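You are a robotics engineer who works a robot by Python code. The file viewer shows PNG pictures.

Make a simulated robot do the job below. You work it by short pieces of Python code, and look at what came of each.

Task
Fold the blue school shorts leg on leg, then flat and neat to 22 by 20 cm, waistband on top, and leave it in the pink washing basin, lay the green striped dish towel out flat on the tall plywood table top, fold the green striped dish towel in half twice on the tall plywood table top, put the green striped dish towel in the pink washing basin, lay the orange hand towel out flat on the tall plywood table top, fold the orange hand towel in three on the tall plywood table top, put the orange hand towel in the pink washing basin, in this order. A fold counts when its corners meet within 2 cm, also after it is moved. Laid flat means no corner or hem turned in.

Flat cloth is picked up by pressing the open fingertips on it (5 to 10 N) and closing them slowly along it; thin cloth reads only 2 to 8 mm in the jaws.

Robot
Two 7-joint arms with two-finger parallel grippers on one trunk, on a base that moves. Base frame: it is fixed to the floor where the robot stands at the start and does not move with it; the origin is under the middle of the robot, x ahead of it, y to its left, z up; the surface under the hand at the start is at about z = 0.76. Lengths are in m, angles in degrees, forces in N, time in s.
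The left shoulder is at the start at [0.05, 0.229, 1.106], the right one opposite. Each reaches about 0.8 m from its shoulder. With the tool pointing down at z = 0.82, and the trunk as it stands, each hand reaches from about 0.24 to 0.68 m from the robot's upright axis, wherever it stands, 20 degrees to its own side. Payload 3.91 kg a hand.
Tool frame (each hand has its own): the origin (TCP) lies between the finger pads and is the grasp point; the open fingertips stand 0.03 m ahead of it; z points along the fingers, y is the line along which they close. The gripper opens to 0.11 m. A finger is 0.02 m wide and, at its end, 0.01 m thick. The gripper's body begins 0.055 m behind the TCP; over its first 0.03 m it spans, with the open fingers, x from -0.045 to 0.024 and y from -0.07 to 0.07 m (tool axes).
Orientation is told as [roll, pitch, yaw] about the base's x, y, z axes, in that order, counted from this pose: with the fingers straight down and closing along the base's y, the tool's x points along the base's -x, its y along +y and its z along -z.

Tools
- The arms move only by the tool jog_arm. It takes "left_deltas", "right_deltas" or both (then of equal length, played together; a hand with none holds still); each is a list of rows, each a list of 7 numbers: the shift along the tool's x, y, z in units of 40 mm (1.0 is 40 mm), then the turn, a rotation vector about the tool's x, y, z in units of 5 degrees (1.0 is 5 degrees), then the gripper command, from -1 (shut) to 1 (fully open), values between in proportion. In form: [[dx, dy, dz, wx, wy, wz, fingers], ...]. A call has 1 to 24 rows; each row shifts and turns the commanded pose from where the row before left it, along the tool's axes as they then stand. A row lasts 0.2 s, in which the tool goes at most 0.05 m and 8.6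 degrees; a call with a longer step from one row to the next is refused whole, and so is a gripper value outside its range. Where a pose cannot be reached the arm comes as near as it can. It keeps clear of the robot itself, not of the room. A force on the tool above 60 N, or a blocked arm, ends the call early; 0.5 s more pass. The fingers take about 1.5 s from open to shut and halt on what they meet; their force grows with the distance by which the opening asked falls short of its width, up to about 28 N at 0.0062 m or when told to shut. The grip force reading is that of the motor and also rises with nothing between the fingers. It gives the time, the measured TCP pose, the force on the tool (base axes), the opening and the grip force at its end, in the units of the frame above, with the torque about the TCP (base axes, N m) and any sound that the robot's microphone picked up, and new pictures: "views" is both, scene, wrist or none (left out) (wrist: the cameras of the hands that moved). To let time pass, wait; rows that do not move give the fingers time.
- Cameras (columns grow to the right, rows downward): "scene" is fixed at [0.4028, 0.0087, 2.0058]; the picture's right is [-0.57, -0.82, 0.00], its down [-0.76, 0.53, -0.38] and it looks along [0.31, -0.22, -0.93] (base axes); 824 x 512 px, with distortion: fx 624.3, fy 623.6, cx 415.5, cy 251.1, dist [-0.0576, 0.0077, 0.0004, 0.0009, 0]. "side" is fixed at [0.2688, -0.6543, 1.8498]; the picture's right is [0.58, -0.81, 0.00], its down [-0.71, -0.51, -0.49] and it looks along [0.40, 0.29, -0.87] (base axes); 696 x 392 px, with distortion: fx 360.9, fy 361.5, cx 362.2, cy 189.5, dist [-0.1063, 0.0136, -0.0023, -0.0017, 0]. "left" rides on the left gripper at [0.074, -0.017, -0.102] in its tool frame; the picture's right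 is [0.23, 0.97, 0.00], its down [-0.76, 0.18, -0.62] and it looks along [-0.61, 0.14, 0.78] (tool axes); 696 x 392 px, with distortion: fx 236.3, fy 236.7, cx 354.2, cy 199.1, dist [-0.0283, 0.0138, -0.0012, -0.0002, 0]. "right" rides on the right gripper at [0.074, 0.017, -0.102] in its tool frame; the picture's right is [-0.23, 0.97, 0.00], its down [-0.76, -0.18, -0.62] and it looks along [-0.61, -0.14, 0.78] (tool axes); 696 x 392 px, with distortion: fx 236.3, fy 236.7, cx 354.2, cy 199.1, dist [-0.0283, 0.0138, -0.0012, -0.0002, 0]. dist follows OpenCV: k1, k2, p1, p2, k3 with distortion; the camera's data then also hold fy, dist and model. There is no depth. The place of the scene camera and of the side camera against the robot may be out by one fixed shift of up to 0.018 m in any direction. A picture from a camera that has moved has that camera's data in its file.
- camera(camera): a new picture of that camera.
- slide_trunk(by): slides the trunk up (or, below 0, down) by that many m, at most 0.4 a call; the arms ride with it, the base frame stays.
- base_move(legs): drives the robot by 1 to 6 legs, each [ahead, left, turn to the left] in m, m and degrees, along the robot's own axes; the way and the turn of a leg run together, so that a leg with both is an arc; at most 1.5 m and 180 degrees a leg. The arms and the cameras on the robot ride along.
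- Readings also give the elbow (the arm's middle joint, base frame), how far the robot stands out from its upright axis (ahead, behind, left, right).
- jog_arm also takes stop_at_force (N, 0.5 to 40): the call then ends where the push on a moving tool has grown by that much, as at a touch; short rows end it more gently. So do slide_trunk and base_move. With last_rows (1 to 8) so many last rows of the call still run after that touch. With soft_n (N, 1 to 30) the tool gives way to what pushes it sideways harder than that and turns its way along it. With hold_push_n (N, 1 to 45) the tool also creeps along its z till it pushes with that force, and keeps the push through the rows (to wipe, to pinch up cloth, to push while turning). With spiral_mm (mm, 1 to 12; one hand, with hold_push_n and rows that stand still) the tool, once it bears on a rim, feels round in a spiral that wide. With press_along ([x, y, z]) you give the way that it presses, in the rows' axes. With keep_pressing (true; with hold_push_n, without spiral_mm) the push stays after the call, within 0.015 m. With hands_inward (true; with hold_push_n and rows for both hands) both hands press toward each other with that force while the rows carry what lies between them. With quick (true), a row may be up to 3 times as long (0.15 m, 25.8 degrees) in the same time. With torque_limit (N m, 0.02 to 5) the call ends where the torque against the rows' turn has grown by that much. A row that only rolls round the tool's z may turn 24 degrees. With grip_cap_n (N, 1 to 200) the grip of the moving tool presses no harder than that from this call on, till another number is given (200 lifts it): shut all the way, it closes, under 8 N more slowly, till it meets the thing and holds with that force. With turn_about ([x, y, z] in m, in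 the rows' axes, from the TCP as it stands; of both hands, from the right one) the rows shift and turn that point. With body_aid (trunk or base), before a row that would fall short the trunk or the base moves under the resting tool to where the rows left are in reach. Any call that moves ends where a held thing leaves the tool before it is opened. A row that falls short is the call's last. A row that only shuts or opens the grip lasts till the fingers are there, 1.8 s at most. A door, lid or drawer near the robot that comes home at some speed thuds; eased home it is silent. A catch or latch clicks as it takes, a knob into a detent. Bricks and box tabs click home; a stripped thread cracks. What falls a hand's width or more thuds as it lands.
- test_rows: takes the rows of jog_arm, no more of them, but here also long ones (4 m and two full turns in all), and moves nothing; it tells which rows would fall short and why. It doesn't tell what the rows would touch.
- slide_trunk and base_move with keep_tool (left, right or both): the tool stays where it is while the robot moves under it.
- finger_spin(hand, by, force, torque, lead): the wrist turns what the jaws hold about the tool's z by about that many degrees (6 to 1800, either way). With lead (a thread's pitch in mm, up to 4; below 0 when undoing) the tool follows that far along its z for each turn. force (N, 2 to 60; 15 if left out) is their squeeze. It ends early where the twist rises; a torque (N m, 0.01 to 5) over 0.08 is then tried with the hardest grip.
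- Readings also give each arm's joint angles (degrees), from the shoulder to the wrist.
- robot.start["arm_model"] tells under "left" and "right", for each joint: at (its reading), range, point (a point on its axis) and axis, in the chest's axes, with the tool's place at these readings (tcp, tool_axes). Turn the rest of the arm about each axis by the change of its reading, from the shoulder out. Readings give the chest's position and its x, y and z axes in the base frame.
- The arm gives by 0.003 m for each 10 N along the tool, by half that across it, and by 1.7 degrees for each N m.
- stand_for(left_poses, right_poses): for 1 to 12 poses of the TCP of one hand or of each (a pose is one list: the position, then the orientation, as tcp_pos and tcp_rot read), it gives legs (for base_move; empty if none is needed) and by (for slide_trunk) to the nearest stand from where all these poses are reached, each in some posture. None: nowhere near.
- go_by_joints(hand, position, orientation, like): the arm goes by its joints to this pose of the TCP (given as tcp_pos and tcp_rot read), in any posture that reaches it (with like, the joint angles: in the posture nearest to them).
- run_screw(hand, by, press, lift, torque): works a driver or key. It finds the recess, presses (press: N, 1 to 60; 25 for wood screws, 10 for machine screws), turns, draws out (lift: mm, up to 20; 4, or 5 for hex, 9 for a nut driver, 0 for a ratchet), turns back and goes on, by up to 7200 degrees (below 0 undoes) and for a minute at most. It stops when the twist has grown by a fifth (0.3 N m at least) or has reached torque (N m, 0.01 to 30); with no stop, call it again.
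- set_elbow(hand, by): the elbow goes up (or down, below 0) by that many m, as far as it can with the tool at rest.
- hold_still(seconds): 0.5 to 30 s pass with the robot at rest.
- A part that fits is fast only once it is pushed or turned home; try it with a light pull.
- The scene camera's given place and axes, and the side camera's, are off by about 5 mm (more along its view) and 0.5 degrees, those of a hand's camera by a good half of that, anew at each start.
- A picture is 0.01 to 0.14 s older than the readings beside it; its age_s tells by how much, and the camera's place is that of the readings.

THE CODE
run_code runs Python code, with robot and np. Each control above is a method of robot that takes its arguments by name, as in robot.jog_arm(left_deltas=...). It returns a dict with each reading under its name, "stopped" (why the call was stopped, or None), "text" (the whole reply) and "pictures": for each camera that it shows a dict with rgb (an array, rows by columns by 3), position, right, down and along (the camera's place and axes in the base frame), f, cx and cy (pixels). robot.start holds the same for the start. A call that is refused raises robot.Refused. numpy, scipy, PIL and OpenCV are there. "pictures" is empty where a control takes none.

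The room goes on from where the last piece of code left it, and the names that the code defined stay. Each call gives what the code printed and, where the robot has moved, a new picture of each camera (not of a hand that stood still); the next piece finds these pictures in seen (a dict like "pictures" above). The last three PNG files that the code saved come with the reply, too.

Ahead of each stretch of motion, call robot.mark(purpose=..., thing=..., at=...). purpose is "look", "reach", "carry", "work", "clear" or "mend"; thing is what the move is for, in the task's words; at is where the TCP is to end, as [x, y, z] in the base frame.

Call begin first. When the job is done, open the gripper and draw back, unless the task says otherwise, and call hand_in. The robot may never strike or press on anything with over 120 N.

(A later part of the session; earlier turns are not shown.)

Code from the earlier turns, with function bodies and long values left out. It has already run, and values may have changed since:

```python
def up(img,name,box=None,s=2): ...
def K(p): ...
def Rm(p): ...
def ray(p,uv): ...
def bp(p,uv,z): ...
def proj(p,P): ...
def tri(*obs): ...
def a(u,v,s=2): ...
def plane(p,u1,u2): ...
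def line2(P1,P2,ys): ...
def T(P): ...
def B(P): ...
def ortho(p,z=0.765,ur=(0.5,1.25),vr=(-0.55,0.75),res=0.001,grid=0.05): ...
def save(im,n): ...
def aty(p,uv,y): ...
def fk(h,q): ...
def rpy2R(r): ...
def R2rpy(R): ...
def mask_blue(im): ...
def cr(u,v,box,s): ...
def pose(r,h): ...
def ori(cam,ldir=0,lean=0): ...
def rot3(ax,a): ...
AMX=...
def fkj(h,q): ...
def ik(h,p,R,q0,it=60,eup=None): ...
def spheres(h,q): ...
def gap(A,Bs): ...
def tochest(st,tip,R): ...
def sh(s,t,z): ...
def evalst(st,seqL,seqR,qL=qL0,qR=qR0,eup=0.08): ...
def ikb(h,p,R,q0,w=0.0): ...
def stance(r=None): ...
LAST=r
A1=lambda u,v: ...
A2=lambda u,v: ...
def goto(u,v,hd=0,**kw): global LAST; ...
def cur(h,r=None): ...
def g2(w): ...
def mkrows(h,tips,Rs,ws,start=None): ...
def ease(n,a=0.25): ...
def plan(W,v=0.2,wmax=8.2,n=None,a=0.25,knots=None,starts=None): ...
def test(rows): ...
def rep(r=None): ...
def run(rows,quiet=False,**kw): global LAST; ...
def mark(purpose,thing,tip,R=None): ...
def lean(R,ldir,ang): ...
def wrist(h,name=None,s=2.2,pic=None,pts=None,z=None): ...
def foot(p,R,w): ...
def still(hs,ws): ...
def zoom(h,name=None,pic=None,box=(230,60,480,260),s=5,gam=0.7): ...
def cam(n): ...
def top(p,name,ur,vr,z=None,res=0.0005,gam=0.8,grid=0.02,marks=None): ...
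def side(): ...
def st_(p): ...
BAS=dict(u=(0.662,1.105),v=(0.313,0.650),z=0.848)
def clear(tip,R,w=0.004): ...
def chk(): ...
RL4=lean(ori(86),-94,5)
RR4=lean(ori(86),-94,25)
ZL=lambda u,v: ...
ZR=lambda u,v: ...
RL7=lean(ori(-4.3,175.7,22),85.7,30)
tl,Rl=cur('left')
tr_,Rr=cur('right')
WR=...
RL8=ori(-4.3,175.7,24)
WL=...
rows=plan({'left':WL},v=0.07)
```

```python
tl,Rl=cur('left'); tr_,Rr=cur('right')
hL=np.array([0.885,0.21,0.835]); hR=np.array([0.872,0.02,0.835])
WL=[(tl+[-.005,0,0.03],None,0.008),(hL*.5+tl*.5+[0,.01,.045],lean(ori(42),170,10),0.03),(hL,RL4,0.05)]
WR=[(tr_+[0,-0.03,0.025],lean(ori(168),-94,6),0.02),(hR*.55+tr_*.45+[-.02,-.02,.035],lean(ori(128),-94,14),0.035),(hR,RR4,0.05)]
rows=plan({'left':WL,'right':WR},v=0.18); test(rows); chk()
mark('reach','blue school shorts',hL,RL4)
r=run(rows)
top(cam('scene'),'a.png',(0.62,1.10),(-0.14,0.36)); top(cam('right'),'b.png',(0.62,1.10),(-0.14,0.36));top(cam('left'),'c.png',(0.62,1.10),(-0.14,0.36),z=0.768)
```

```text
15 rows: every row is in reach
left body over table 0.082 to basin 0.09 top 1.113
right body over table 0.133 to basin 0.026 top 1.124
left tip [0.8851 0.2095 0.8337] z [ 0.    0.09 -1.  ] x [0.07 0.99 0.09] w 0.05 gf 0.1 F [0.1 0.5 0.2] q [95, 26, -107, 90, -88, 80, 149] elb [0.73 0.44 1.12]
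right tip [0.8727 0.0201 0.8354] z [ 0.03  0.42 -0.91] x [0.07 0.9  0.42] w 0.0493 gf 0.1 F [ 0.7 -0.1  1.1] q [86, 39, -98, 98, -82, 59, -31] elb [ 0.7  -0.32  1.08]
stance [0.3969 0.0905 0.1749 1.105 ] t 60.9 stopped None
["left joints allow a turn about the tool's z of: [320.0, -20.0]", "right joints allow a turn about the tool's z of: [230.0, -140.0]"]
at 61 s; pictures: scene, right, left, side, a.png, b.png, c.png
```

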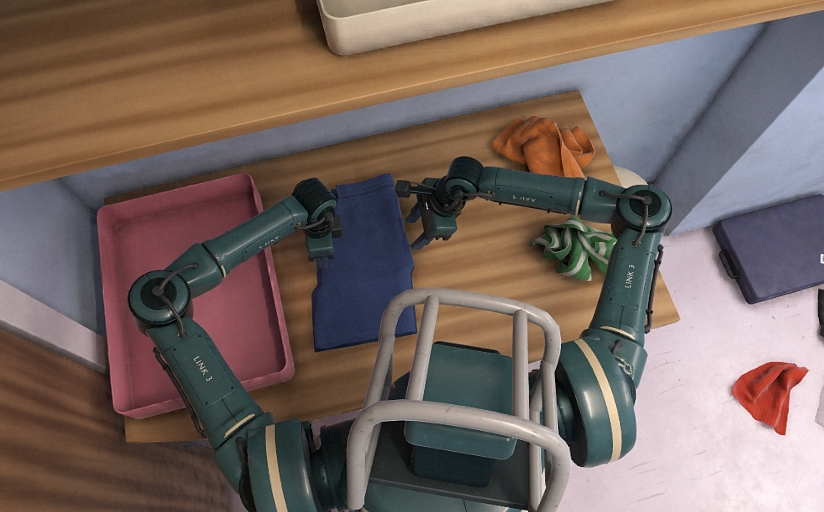

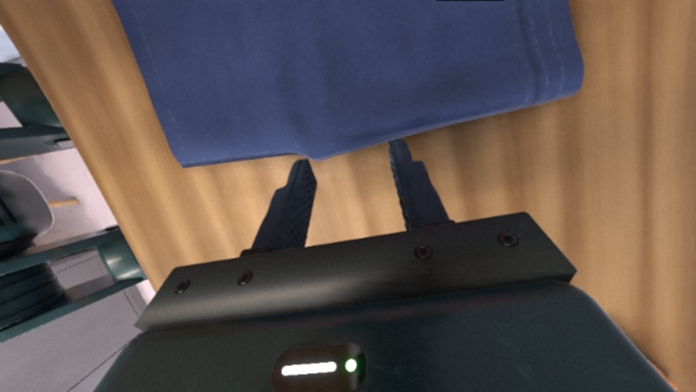

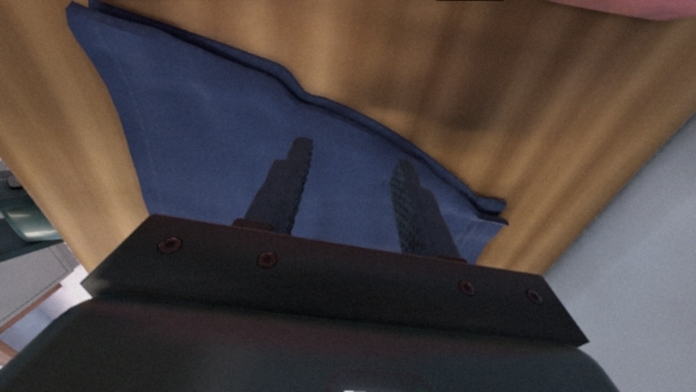

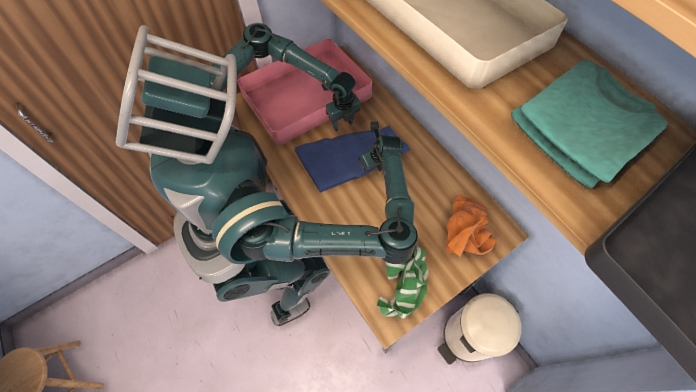

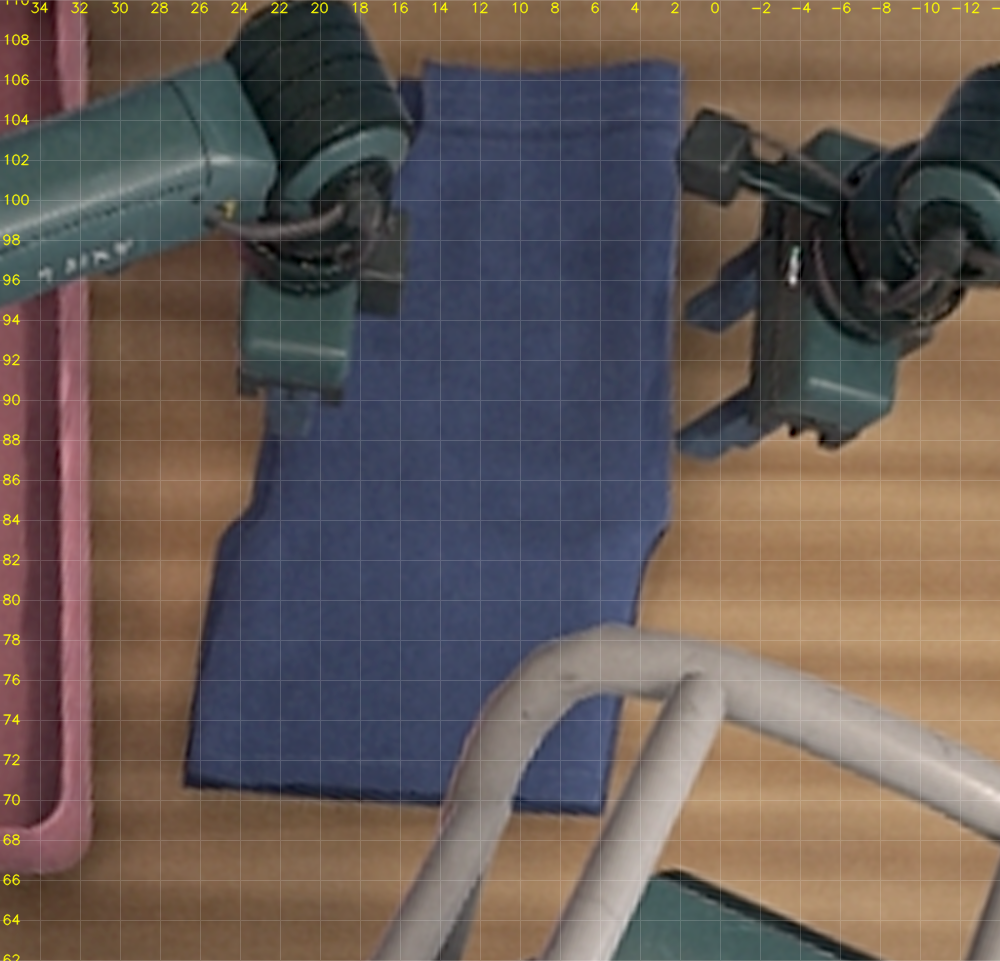

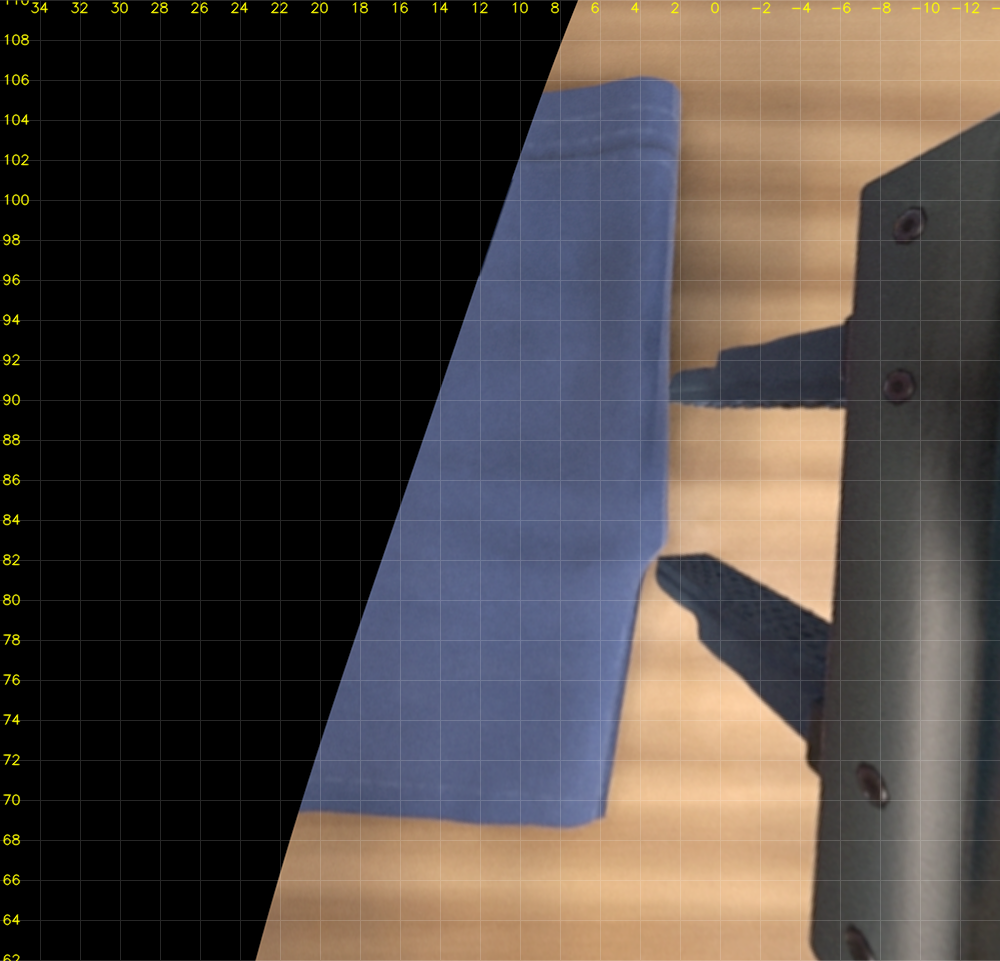

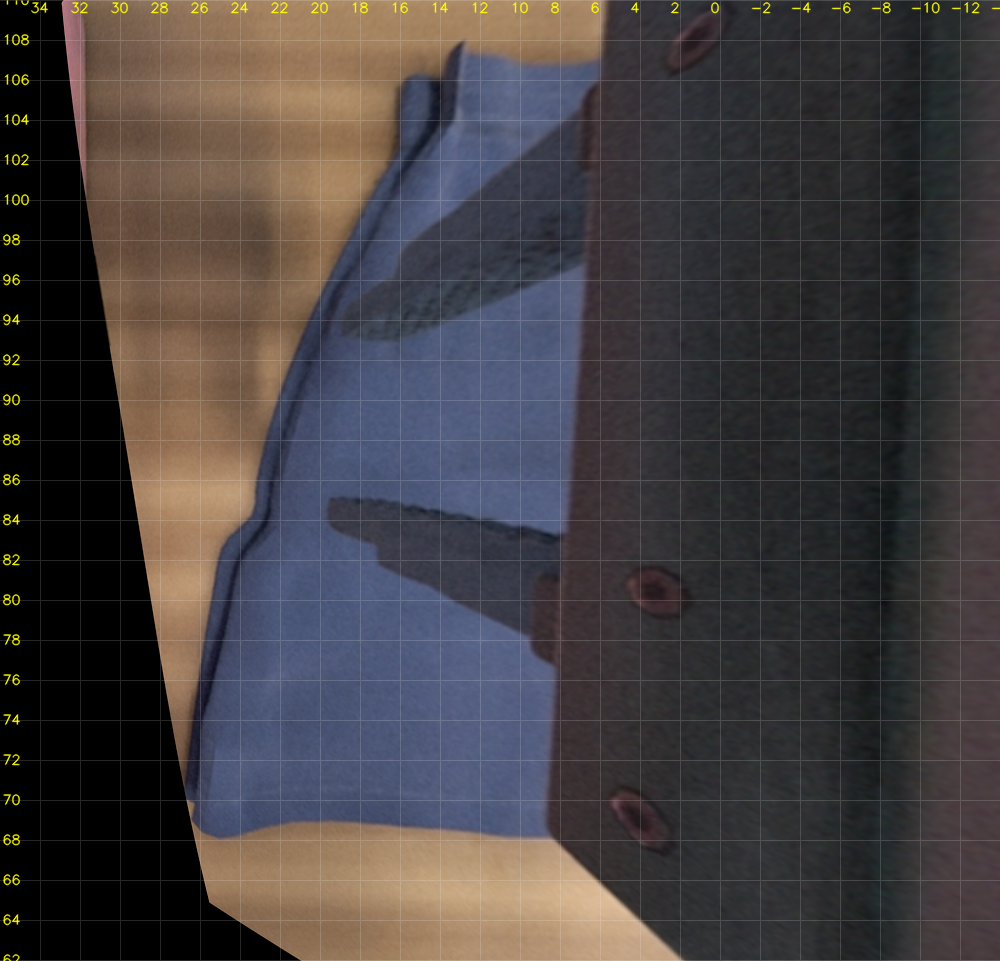

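```python
BAS['z']=0.848
def oriF(side_lean,lead,cam=90): return lean(lean(ori(cam),-90,side_lean),180,lead)
def worst_elbow(h,st,tip,R):
    p,Rc=tochest(st,tip,R); w=p-Rc[:,2]*0.19; s=AMX[h]['p'][1]; d=np.linalg.norm(w-s); a1,a2=0.3106,0.3007
    if d>=a1+a2: return d,np.nan
    x=(a1*a1-a2*a2+d*d)/(2*d); rad=np.sqrt(a1*a1-x*x); n=(w-s)/d; Rz=rot3([0,0,1],np.radians(st[2])); c=Rz@(s+n*x); n=Rz@n
    return d,st[1]+c[1]+rad*np.sqrt(1-n[1]**2)
qL=np.array(LAST['left_joint angles']);qR=np.array(LAST['right_joint angles'])
seq=[(0.98,1.04,35),(1.045,0.945,42),(0.96,0.86,35),(0.885,0.79,25)]
for st in [(0.39,0.10,25,1.105),(0.39,0.14,25,1.105),(0.39,0.14,20,1.105),(0.39,0.18,15,1.105),(0.385,0.12,30,1.105)]:
    print(st); ql,qr=qL,qR
    for u,z,ld in seq:
        l=([u,0.568,z],oriF(6,ld)); r_=([u,0.408,z],oriF(15,ld))
        ql,el=ikb('left',*tochest(st,*l),ql); qr,er=ikb('right',*tochest(st,*r_),qr)
        print('  ',round(el,3),round(er,3),'gap',round(gap(spheres('left',ql),spheres('right',qr)),3),ql.round(),qr.round(),np.round(worst_elbow('left',st,*l),3),clear(*l),clear(*r_))
```

```text
(0.39, 0.1, 25, 1.105)
   0.0 0.0 gap 0.006 [104.  22. -96.  49. -88.  63.  96.] [ 109.   -1. -102.   56.  -99.   70.   -9.] [0.571 0.54 ] (np.float64(0.305), 0.197) (np.float64(0.298), 0.199)
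   0.0 0.0 gap 0.006 [ 91.  10. -94.  29. -88.  47.  87.] [  99.   -3. -110.   48. -110.   57.   -8.] [0.6   0.492] (np.float64(0.197), 0.108) (np.float64(0.191), 0.105)
   0.0 0.0 gap 0.006 [  89.   28. -102.   61.  -99.   45.  107.] [  95.   -1. -113.   64. -114.   59.    9.] [0.545 0.566] (np.float64(0.125), 0.066) (np.float64(0.118), 0.038)
   0.0 0.0 gap 0.006 [  87.   35. -107.   72. -102.   49.  111.] [  89.   -2. -113.   69. -113.   58.   16.] [0.516 0.588] (np.float64(0.073), 0.043) (np.float64(0.064), 0.016)
(0.39, 0.14, 25, 1.105)
   0.0 0.0 gap 0.006 [105.  21. -97.  56. -90.  64. 104.] [ 110.    8. -101.   69. -102.   71.   -5.] [0.557 0.578] (np.float64(0.305), 0.197) (np.float64(0.298), 0.199)
   0.0 0.0 gap 0.006 [ 93.  12. -98.  40. -94.  46.  99.] [ 100.    7. -109.   62. -115.   58.   -3.] [0.587 0.539] (np.float64(0.197), 0.108) (np.float64(0.191), 0.105)
   0.0 0.0 gap 0.006 [  91.   27. -104.   67. -104.   46.  116.] [  95.    7. -111.   76. -119.   61.   12.] [0.53  0.602] (np.float64(0.125), 0.066) (np.float64(0.118), 0.038)
   0.0 0.0 gap 0.006 [  88.   33. -109.   77. -105.   50.  120.] [  89.    6. -111.   80. -118.   60.   19.] [0.501 0.623] (np.float64(0.073), 0.043) (np.float64(0.064), 0.016)
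(0.39, 0.14, 20, 1.105)
   0.0 0.0 gap 0.006 [107.  31. -98.  64. -93.  64. 108.] [ 110.    0. -101.   61. -100.   69.   -9.] [0.537 0.598] (np.float64(0.305), 0.197) (np.float64(0.298), 0.199)
   0.0 0.0 gap 0.006 [  94.   23. -100.   51.  -98.   46.  107.] [  99.   -2. -109.   53. -111.   56.   -8.] [0.567 0.569] (np.float64(0.197), 0.108) (np.float64(0.191), 0.105)
   0.0 0.0 gap 0.006 [  92.   35. -105.   74. -107.   47.  121.] [  95.   -0. -112.   69. -116.   58.    9.] [0.51  0.619] (np.float64(0.125), 0.066) (np.float64(0.118), 0.038)
   0.0 0.0 gap 0.006 [  89.   41. -109.   84. -108.   50.  124.] [  89.   -1. -112.   74. -115.   58.   15.] [0.481 0.637] (np.float64(0.073), 0.043) (np.float64(0.064), 0.016)
(0.39, 0.18, 15, 1.105)
   0.0 0.0 gap 0.006 [ 109.   37. -100.   76.  -96.   66.  118.] [ 110.    1. -100.   66. -100.   68.  -11.] [0.506 0.647] (np.float64(0.305), 0.197) (np.float64(0.298), 0.199)
   0.0 0.0 gap 0.006 [  97.   30. -102.   65. -106.   48.  121.] [  99.   -2. -108.   57. -112.   55.   -9.] [0.536 0.624] (np.float64(0.197), 0.108) (np.float64(0.191), 0.105)
   0.0 0.0 gap 0.006 [  93.   41. -107.   85. -114.   50.  133.] [  95.    0. -111.   73. -118.   57.    7.] [0.478 0.664] (np.float64(0.125), 0.066) (np.float64(0.118), 0.038)
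   0.0 0.0 gap 0.006 [  90.   46. -111.   93. -114.   53.  135.] [  89.   -0. -112.   79. -117.   57.   14.] [0.449 0.68 ] (np.float64(0.073), 0.043) (np.float64(0.064), 0.016)
(0.385, 0.12, 30, 1.105)
   0.0 0.0 gap 0.006 [103.  10. -95.  39. -86.  63.  92.] [ 110.   12. -102.   69. -103.   73.   -4.] [0.588 0.524] (np.float64(0.305), 0.197) (np.float64(0.298), 0.199)
   0.006 0.0 gap 0.004 [ 90.  -7. -92.   8. -82.  47.  75.] [ 100.   11. -109.   63. -116.   60.   -1.] [0.619   nan] (np.float64(0.197), 0.108) (np.float64(0.191), 0.105)
   0.0 0.0 gap 0.006 [  89.   17. -104.   54.  -96.   45.  105.] [  95.   11. -111.   76. -120.   62.   14.] [0.562 0.558] (np.float64(0.125), 0.066) (np.float64(0.118), 0.038)
   0.0 0.0 gap 0.006 [  87.   24. -109.   66.  -99.   48.  111.] [  89.   10. -111.   80. -119.   61.   20.] [0.532 0.585] (np.float64(0.073), 0.043) (np.float64(0.064), 0.016)
at 61 s; pictures: none, as the robot has not moved
```

```python
RL9=ori(86.5); RR9=lean(ori(86.5),-93.5,22)
gL=np.array([0.887,0.200,0.772]); gR=np.array([0.874,0.044,0.772])
rows=plan({'left':[(gL,RL9,0.05)],'right':[(gR,RR9,0.05)]},v=0.07); test(rows); chk()
mark('reach','blue school shorts',gL,RL9)
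r=run(rows,stop_at_force=5)
r=run(still(('left','right'),[.05]*7),hold_push_n=8)
zoom('left',box=(200,50,500,250),s=4,gam=0.5);zoom('right',box=(200,50,500,250),s=4,gam=0.6)
```

```text
6 rows: every row is in reach
left body over table 0.097 to basin 0.046 top 1.09
right body over table 0.074 to basin 0.236 top 1.084
left tip [0.8872 0.2    0.7723] z [-0.01  0.   -1.  ] x [ 0.06  1.   -0.  ] w 0.05 gf 0.0 F [-0.2  0.2  0.4] q [88, 26, -107, 86, -91, 72, 147] elb [0.73 0.44 1.09]
right tip [0.8736 0.0447 0.7714] z [ 0.03  0.38 -0.93] x [0.06 0.92 0.38] w 0.0493 gf 0.0 F [ 0.9 -0.5  1.3] q [82, 32, -102, 92, -87, 54, -29] elb [ 0.72 -0.28  1.06]
stance [0.3969 0.0905 0.1749 1.1049] t 64.0 stopped None
["left joints allow a turn about the tool's z of: [320.0, -20.0]", "right joints allow a turn about the tool's z of: [200.0, -140.0]"]
left tip [0.8874 0.2002 0.7674] z [-0.  0. -1.] x [0.06 1.   0.  ] w 0.05 gf 0.1 F [-1.6  1.1  8.1] q [87, 26, -108, 86, -91, 71, 147] elb [0.73 0.44 1.09]
right tip [0.8739 0.0479 0.7636] z [ 0.03  0.38 -0.93] x [0.06 0.92 0.38] w 0.0493 gf 0.0 F [ 0.7 -1.   3.8] q [81, 31, -103, 91, -88, 53, -29] elb [ 0.72 -0.28  1.06]
stance [0.3961 0.0903 0.1695 1.1051] t 65.7 stopped None
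["left joints allow a turn about the tool's z of: [320.0, -20.0]", "right joints allow a turn about the tool's z of: [200.0, -140.0]"]
at 66 s; pictures: scene, right, left, side, left.png, right.png
```

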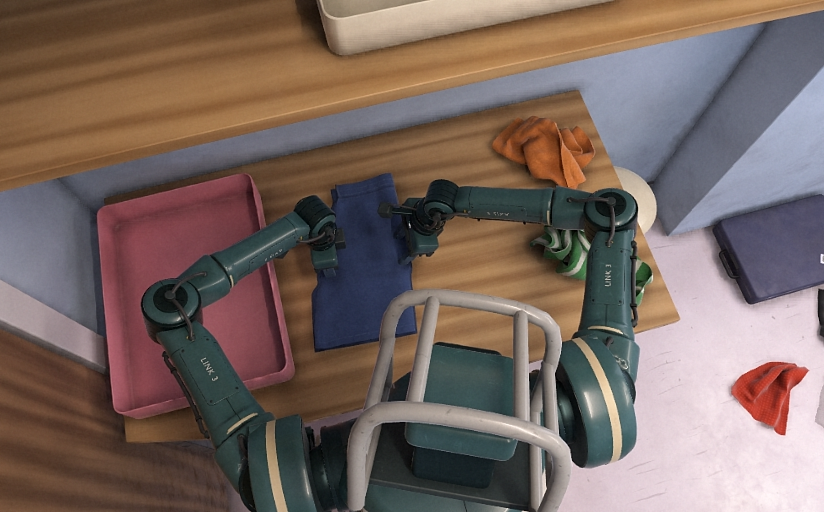

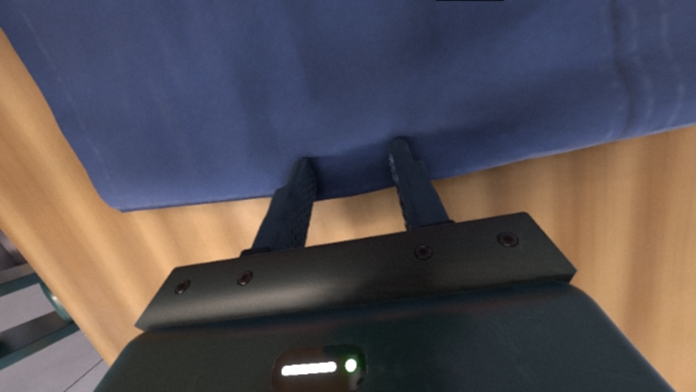

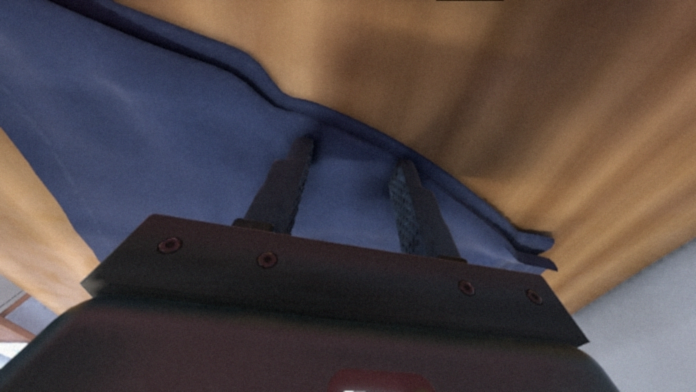

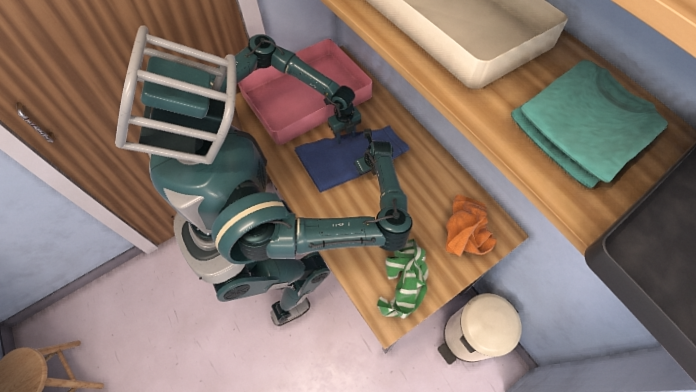

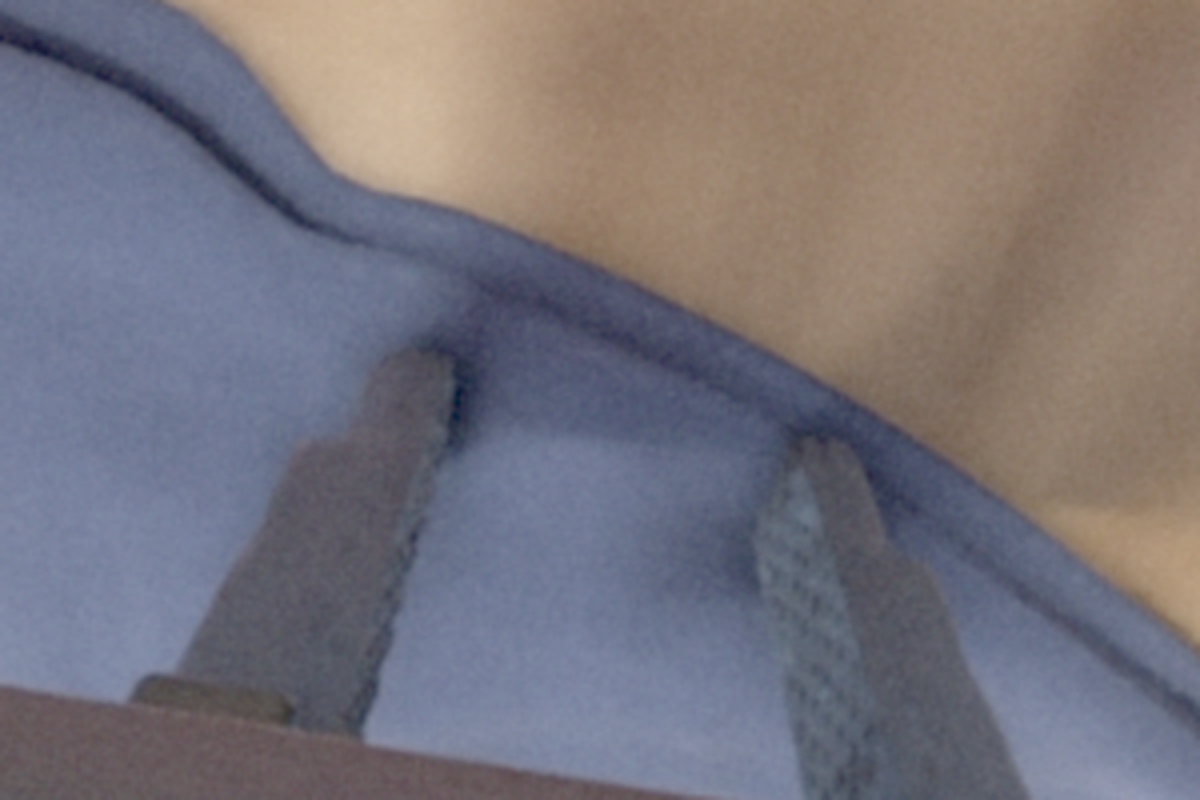

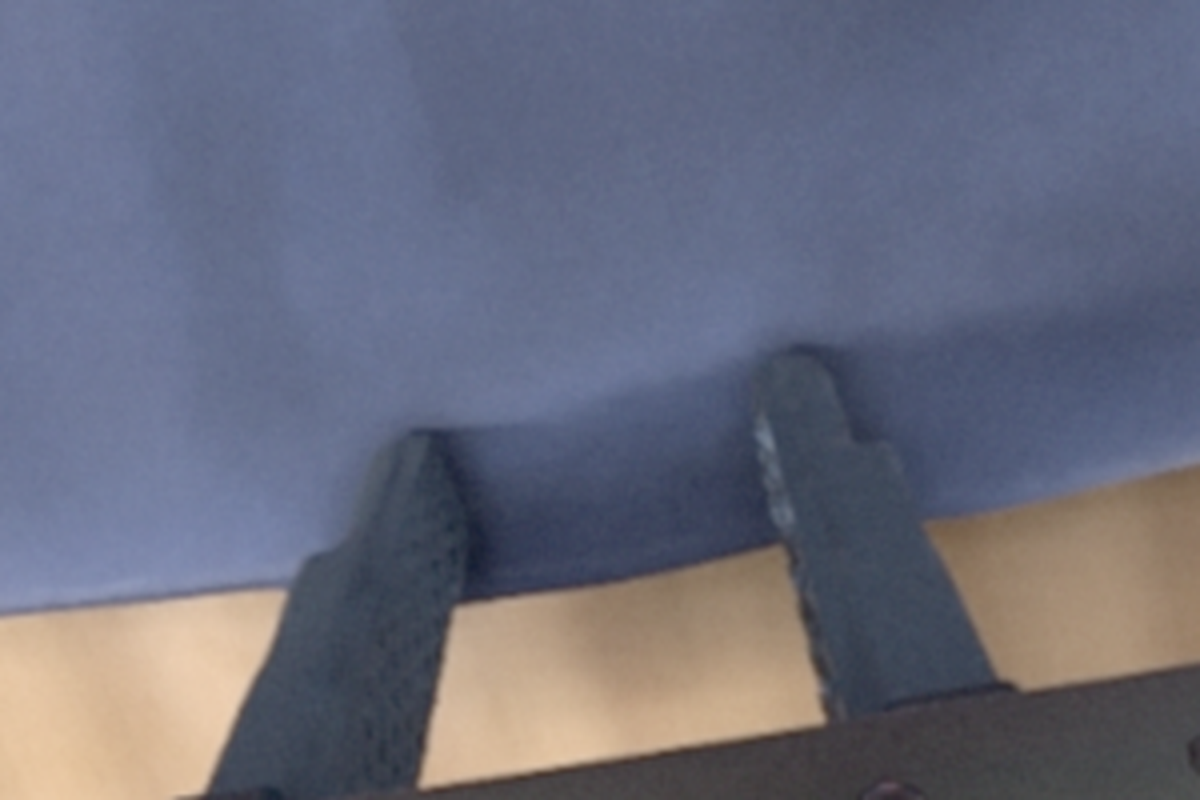

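```python
r=run(still(('left','right'),[.05,.05,.05,.05,.045,.04,.035,.03,.025,.02,.015,.01,.005,0,0,0]),hold_push_n=8)
zoom('left',box=(200,50,500,250),s=4,gam=0.5);zoom('right',box=(200,50,500,250),s=4,gam=0.6); top(cam('scene'),'a.png',(0.62,1.10),(-0.14,0.36))
```

```text
left tip [0.8878 0.1996 0.7688] z [ 0.  0. -1.] x [0.06 1.   0.  ] w 0.0102 gf 26.4 F [0.9 1.1 9. ] q [87, 26, -107, 86, -91, 71, 148] elb [0.73 0.44 1.09]
right tip [0.8754 0.0505 0.7627] z [ 0.03  0.38 -0.93] x [0.05 0.92 0.38] w 0.0078 gf 20.0 F [2.8 0.3 8.6] q [81, 30, -102, 91, -88, 53, -29] elb [ 0.72 -0.28  1.06]
stance [0.396  0.0903 0.1749 1.1051] t 72.8 stopped None
["left joints allow a turn about the tool's z of: [320.0, -20.0]", "right joints allow a turn about the tool's z of: [200.0, -140.0]"]
at 73 s; pictures: scene, right, left, side, left.png, right.png, a.png
```

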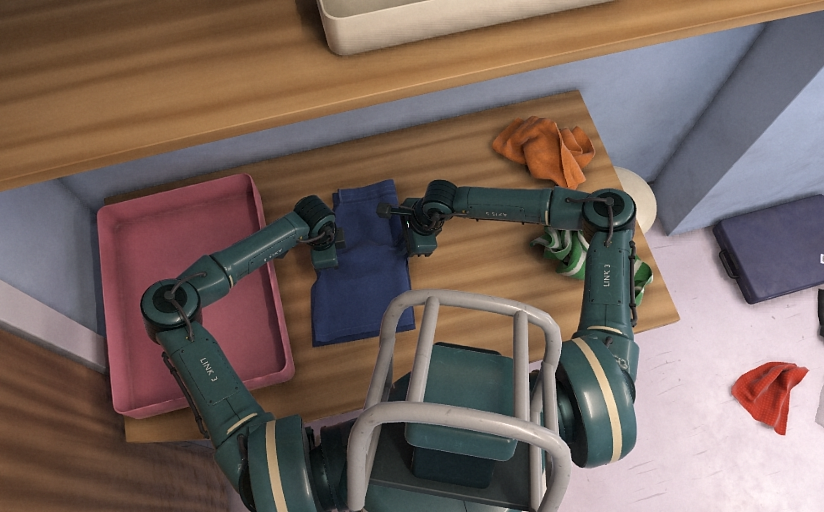

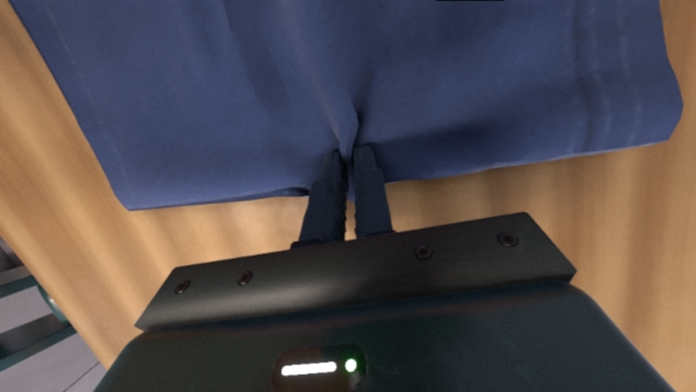

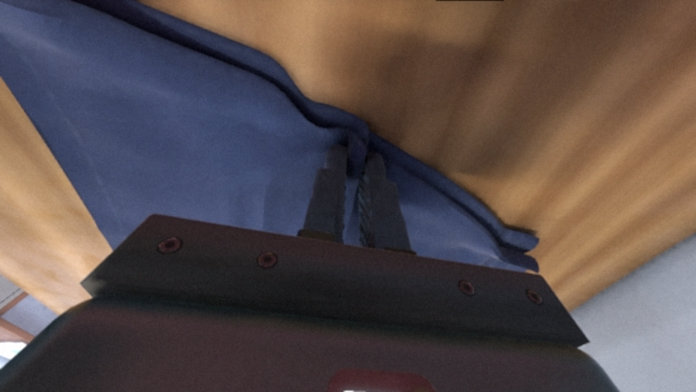

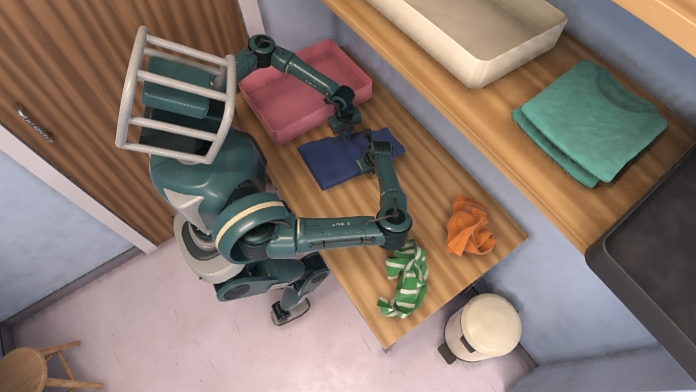

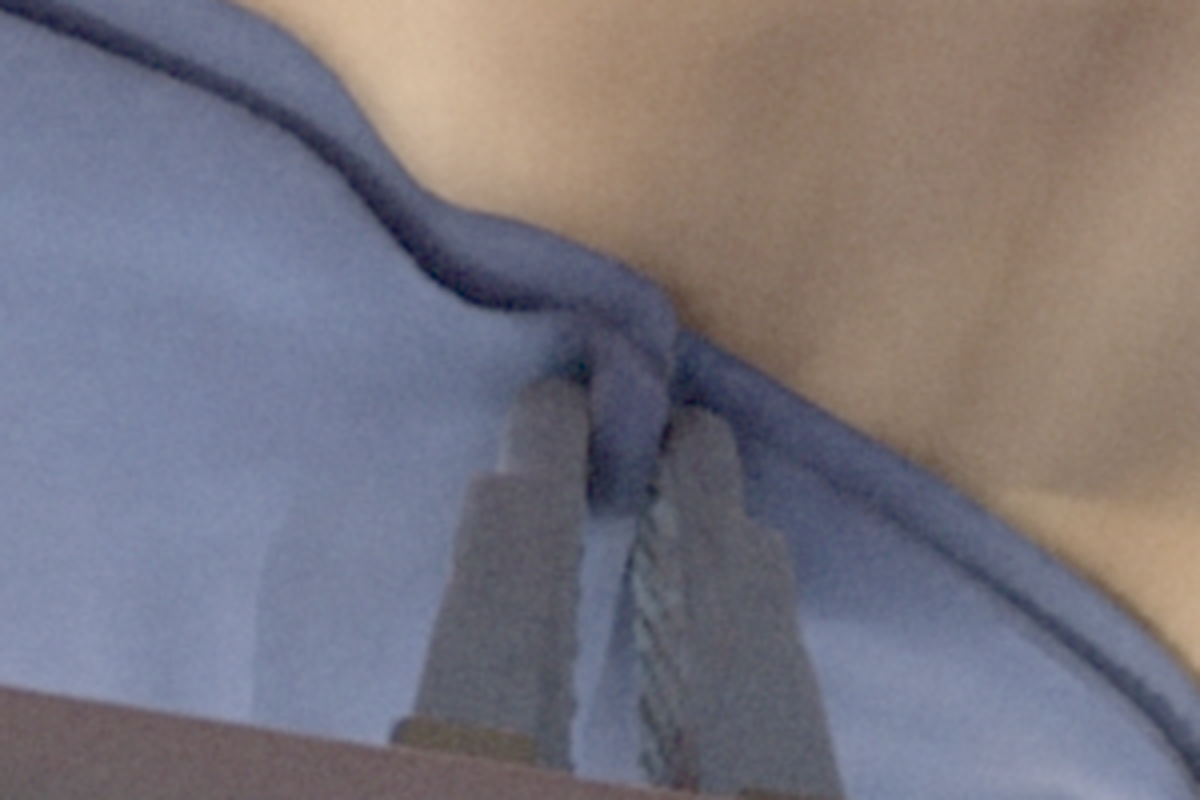

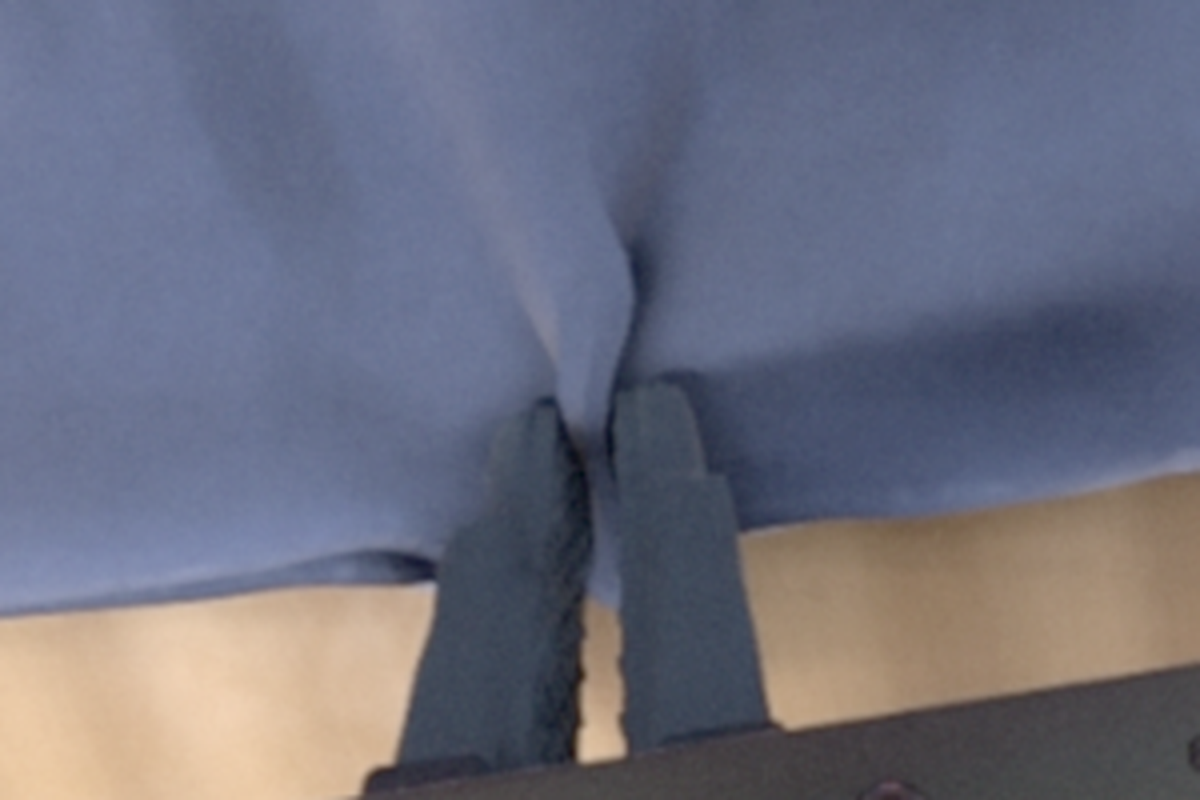

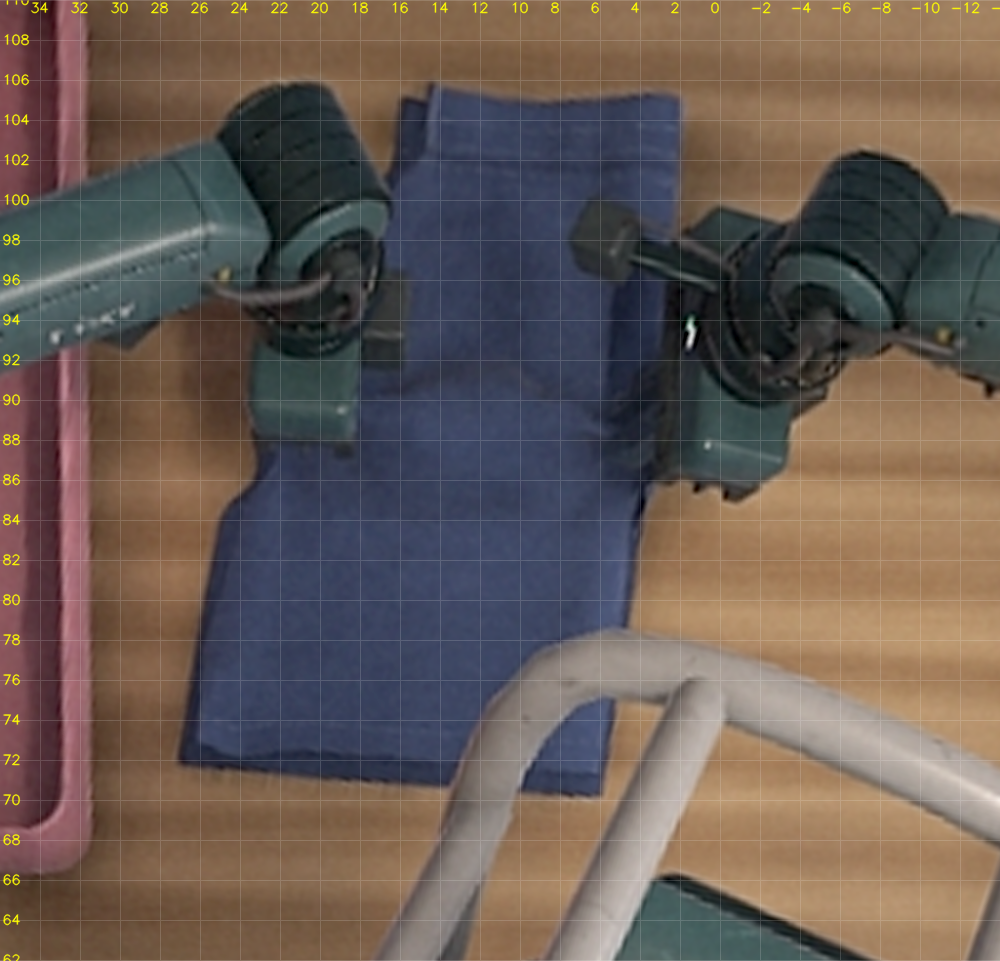

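```python
tl,Rl=cur('left'); tr_,Rr=cur('right')
dLR=tl-tr_; dLR[2]=0.004
WL=[(tl+[0,0.001,0.03],None,0),(tl+[0,0.003,0.11],None,0)]; WR=[(tr_+[0,-0.001,0.033],None,0),(tr_+[0,-0.001,0.114],None,0)]
rows=plan({'left':WL,'right':WR},v=0.07); test(rows)
mark('work','blue school shorts',WL[-1][0],Rl)
r=run(rows)
zoom('left',box=(100,0,600,280),s=2.6,gam=0.5);zoom('right',box=(100,0,600,280),s=2.6,gam=0.6); up(cam('side')['rgb'],'a.png',(280,80,430,210),8)
```

```text
9 rows: every row is in reach
left tip [0.8876 0.2032 0.8746] z [-0. -0. -1.] x [ 0.06  1.   -0.  ] w 0.0092 gf 24.5 F [-0.2 -2.9 -0.4] q [97, 29, -101, 91, -84, 82, 147] elb [0.72 0.45 1.13]
right tip [0.8745 0.0499 0.8722] z [ 0.02  0.38 -0.93] x [0.06 0.92 0.38] w 0.0037 gf 9.0 F [1.  2.8 0.6] q [91, 33, -96, 97, -81, 64, -26] elb [ 0.72 -0.29  1.11]
stance [0.3968 0.0902 0.1749 1.105 ] t 75.1 stopped None
["left joints allow a turn about the tool's z of: [320.0, -20.0]", "right joints allow a turn about the tool's z of: [200.0, -140.0]"]
at 75 s; pictures: scene, right, left, side, left.png, right.png, a.png
```

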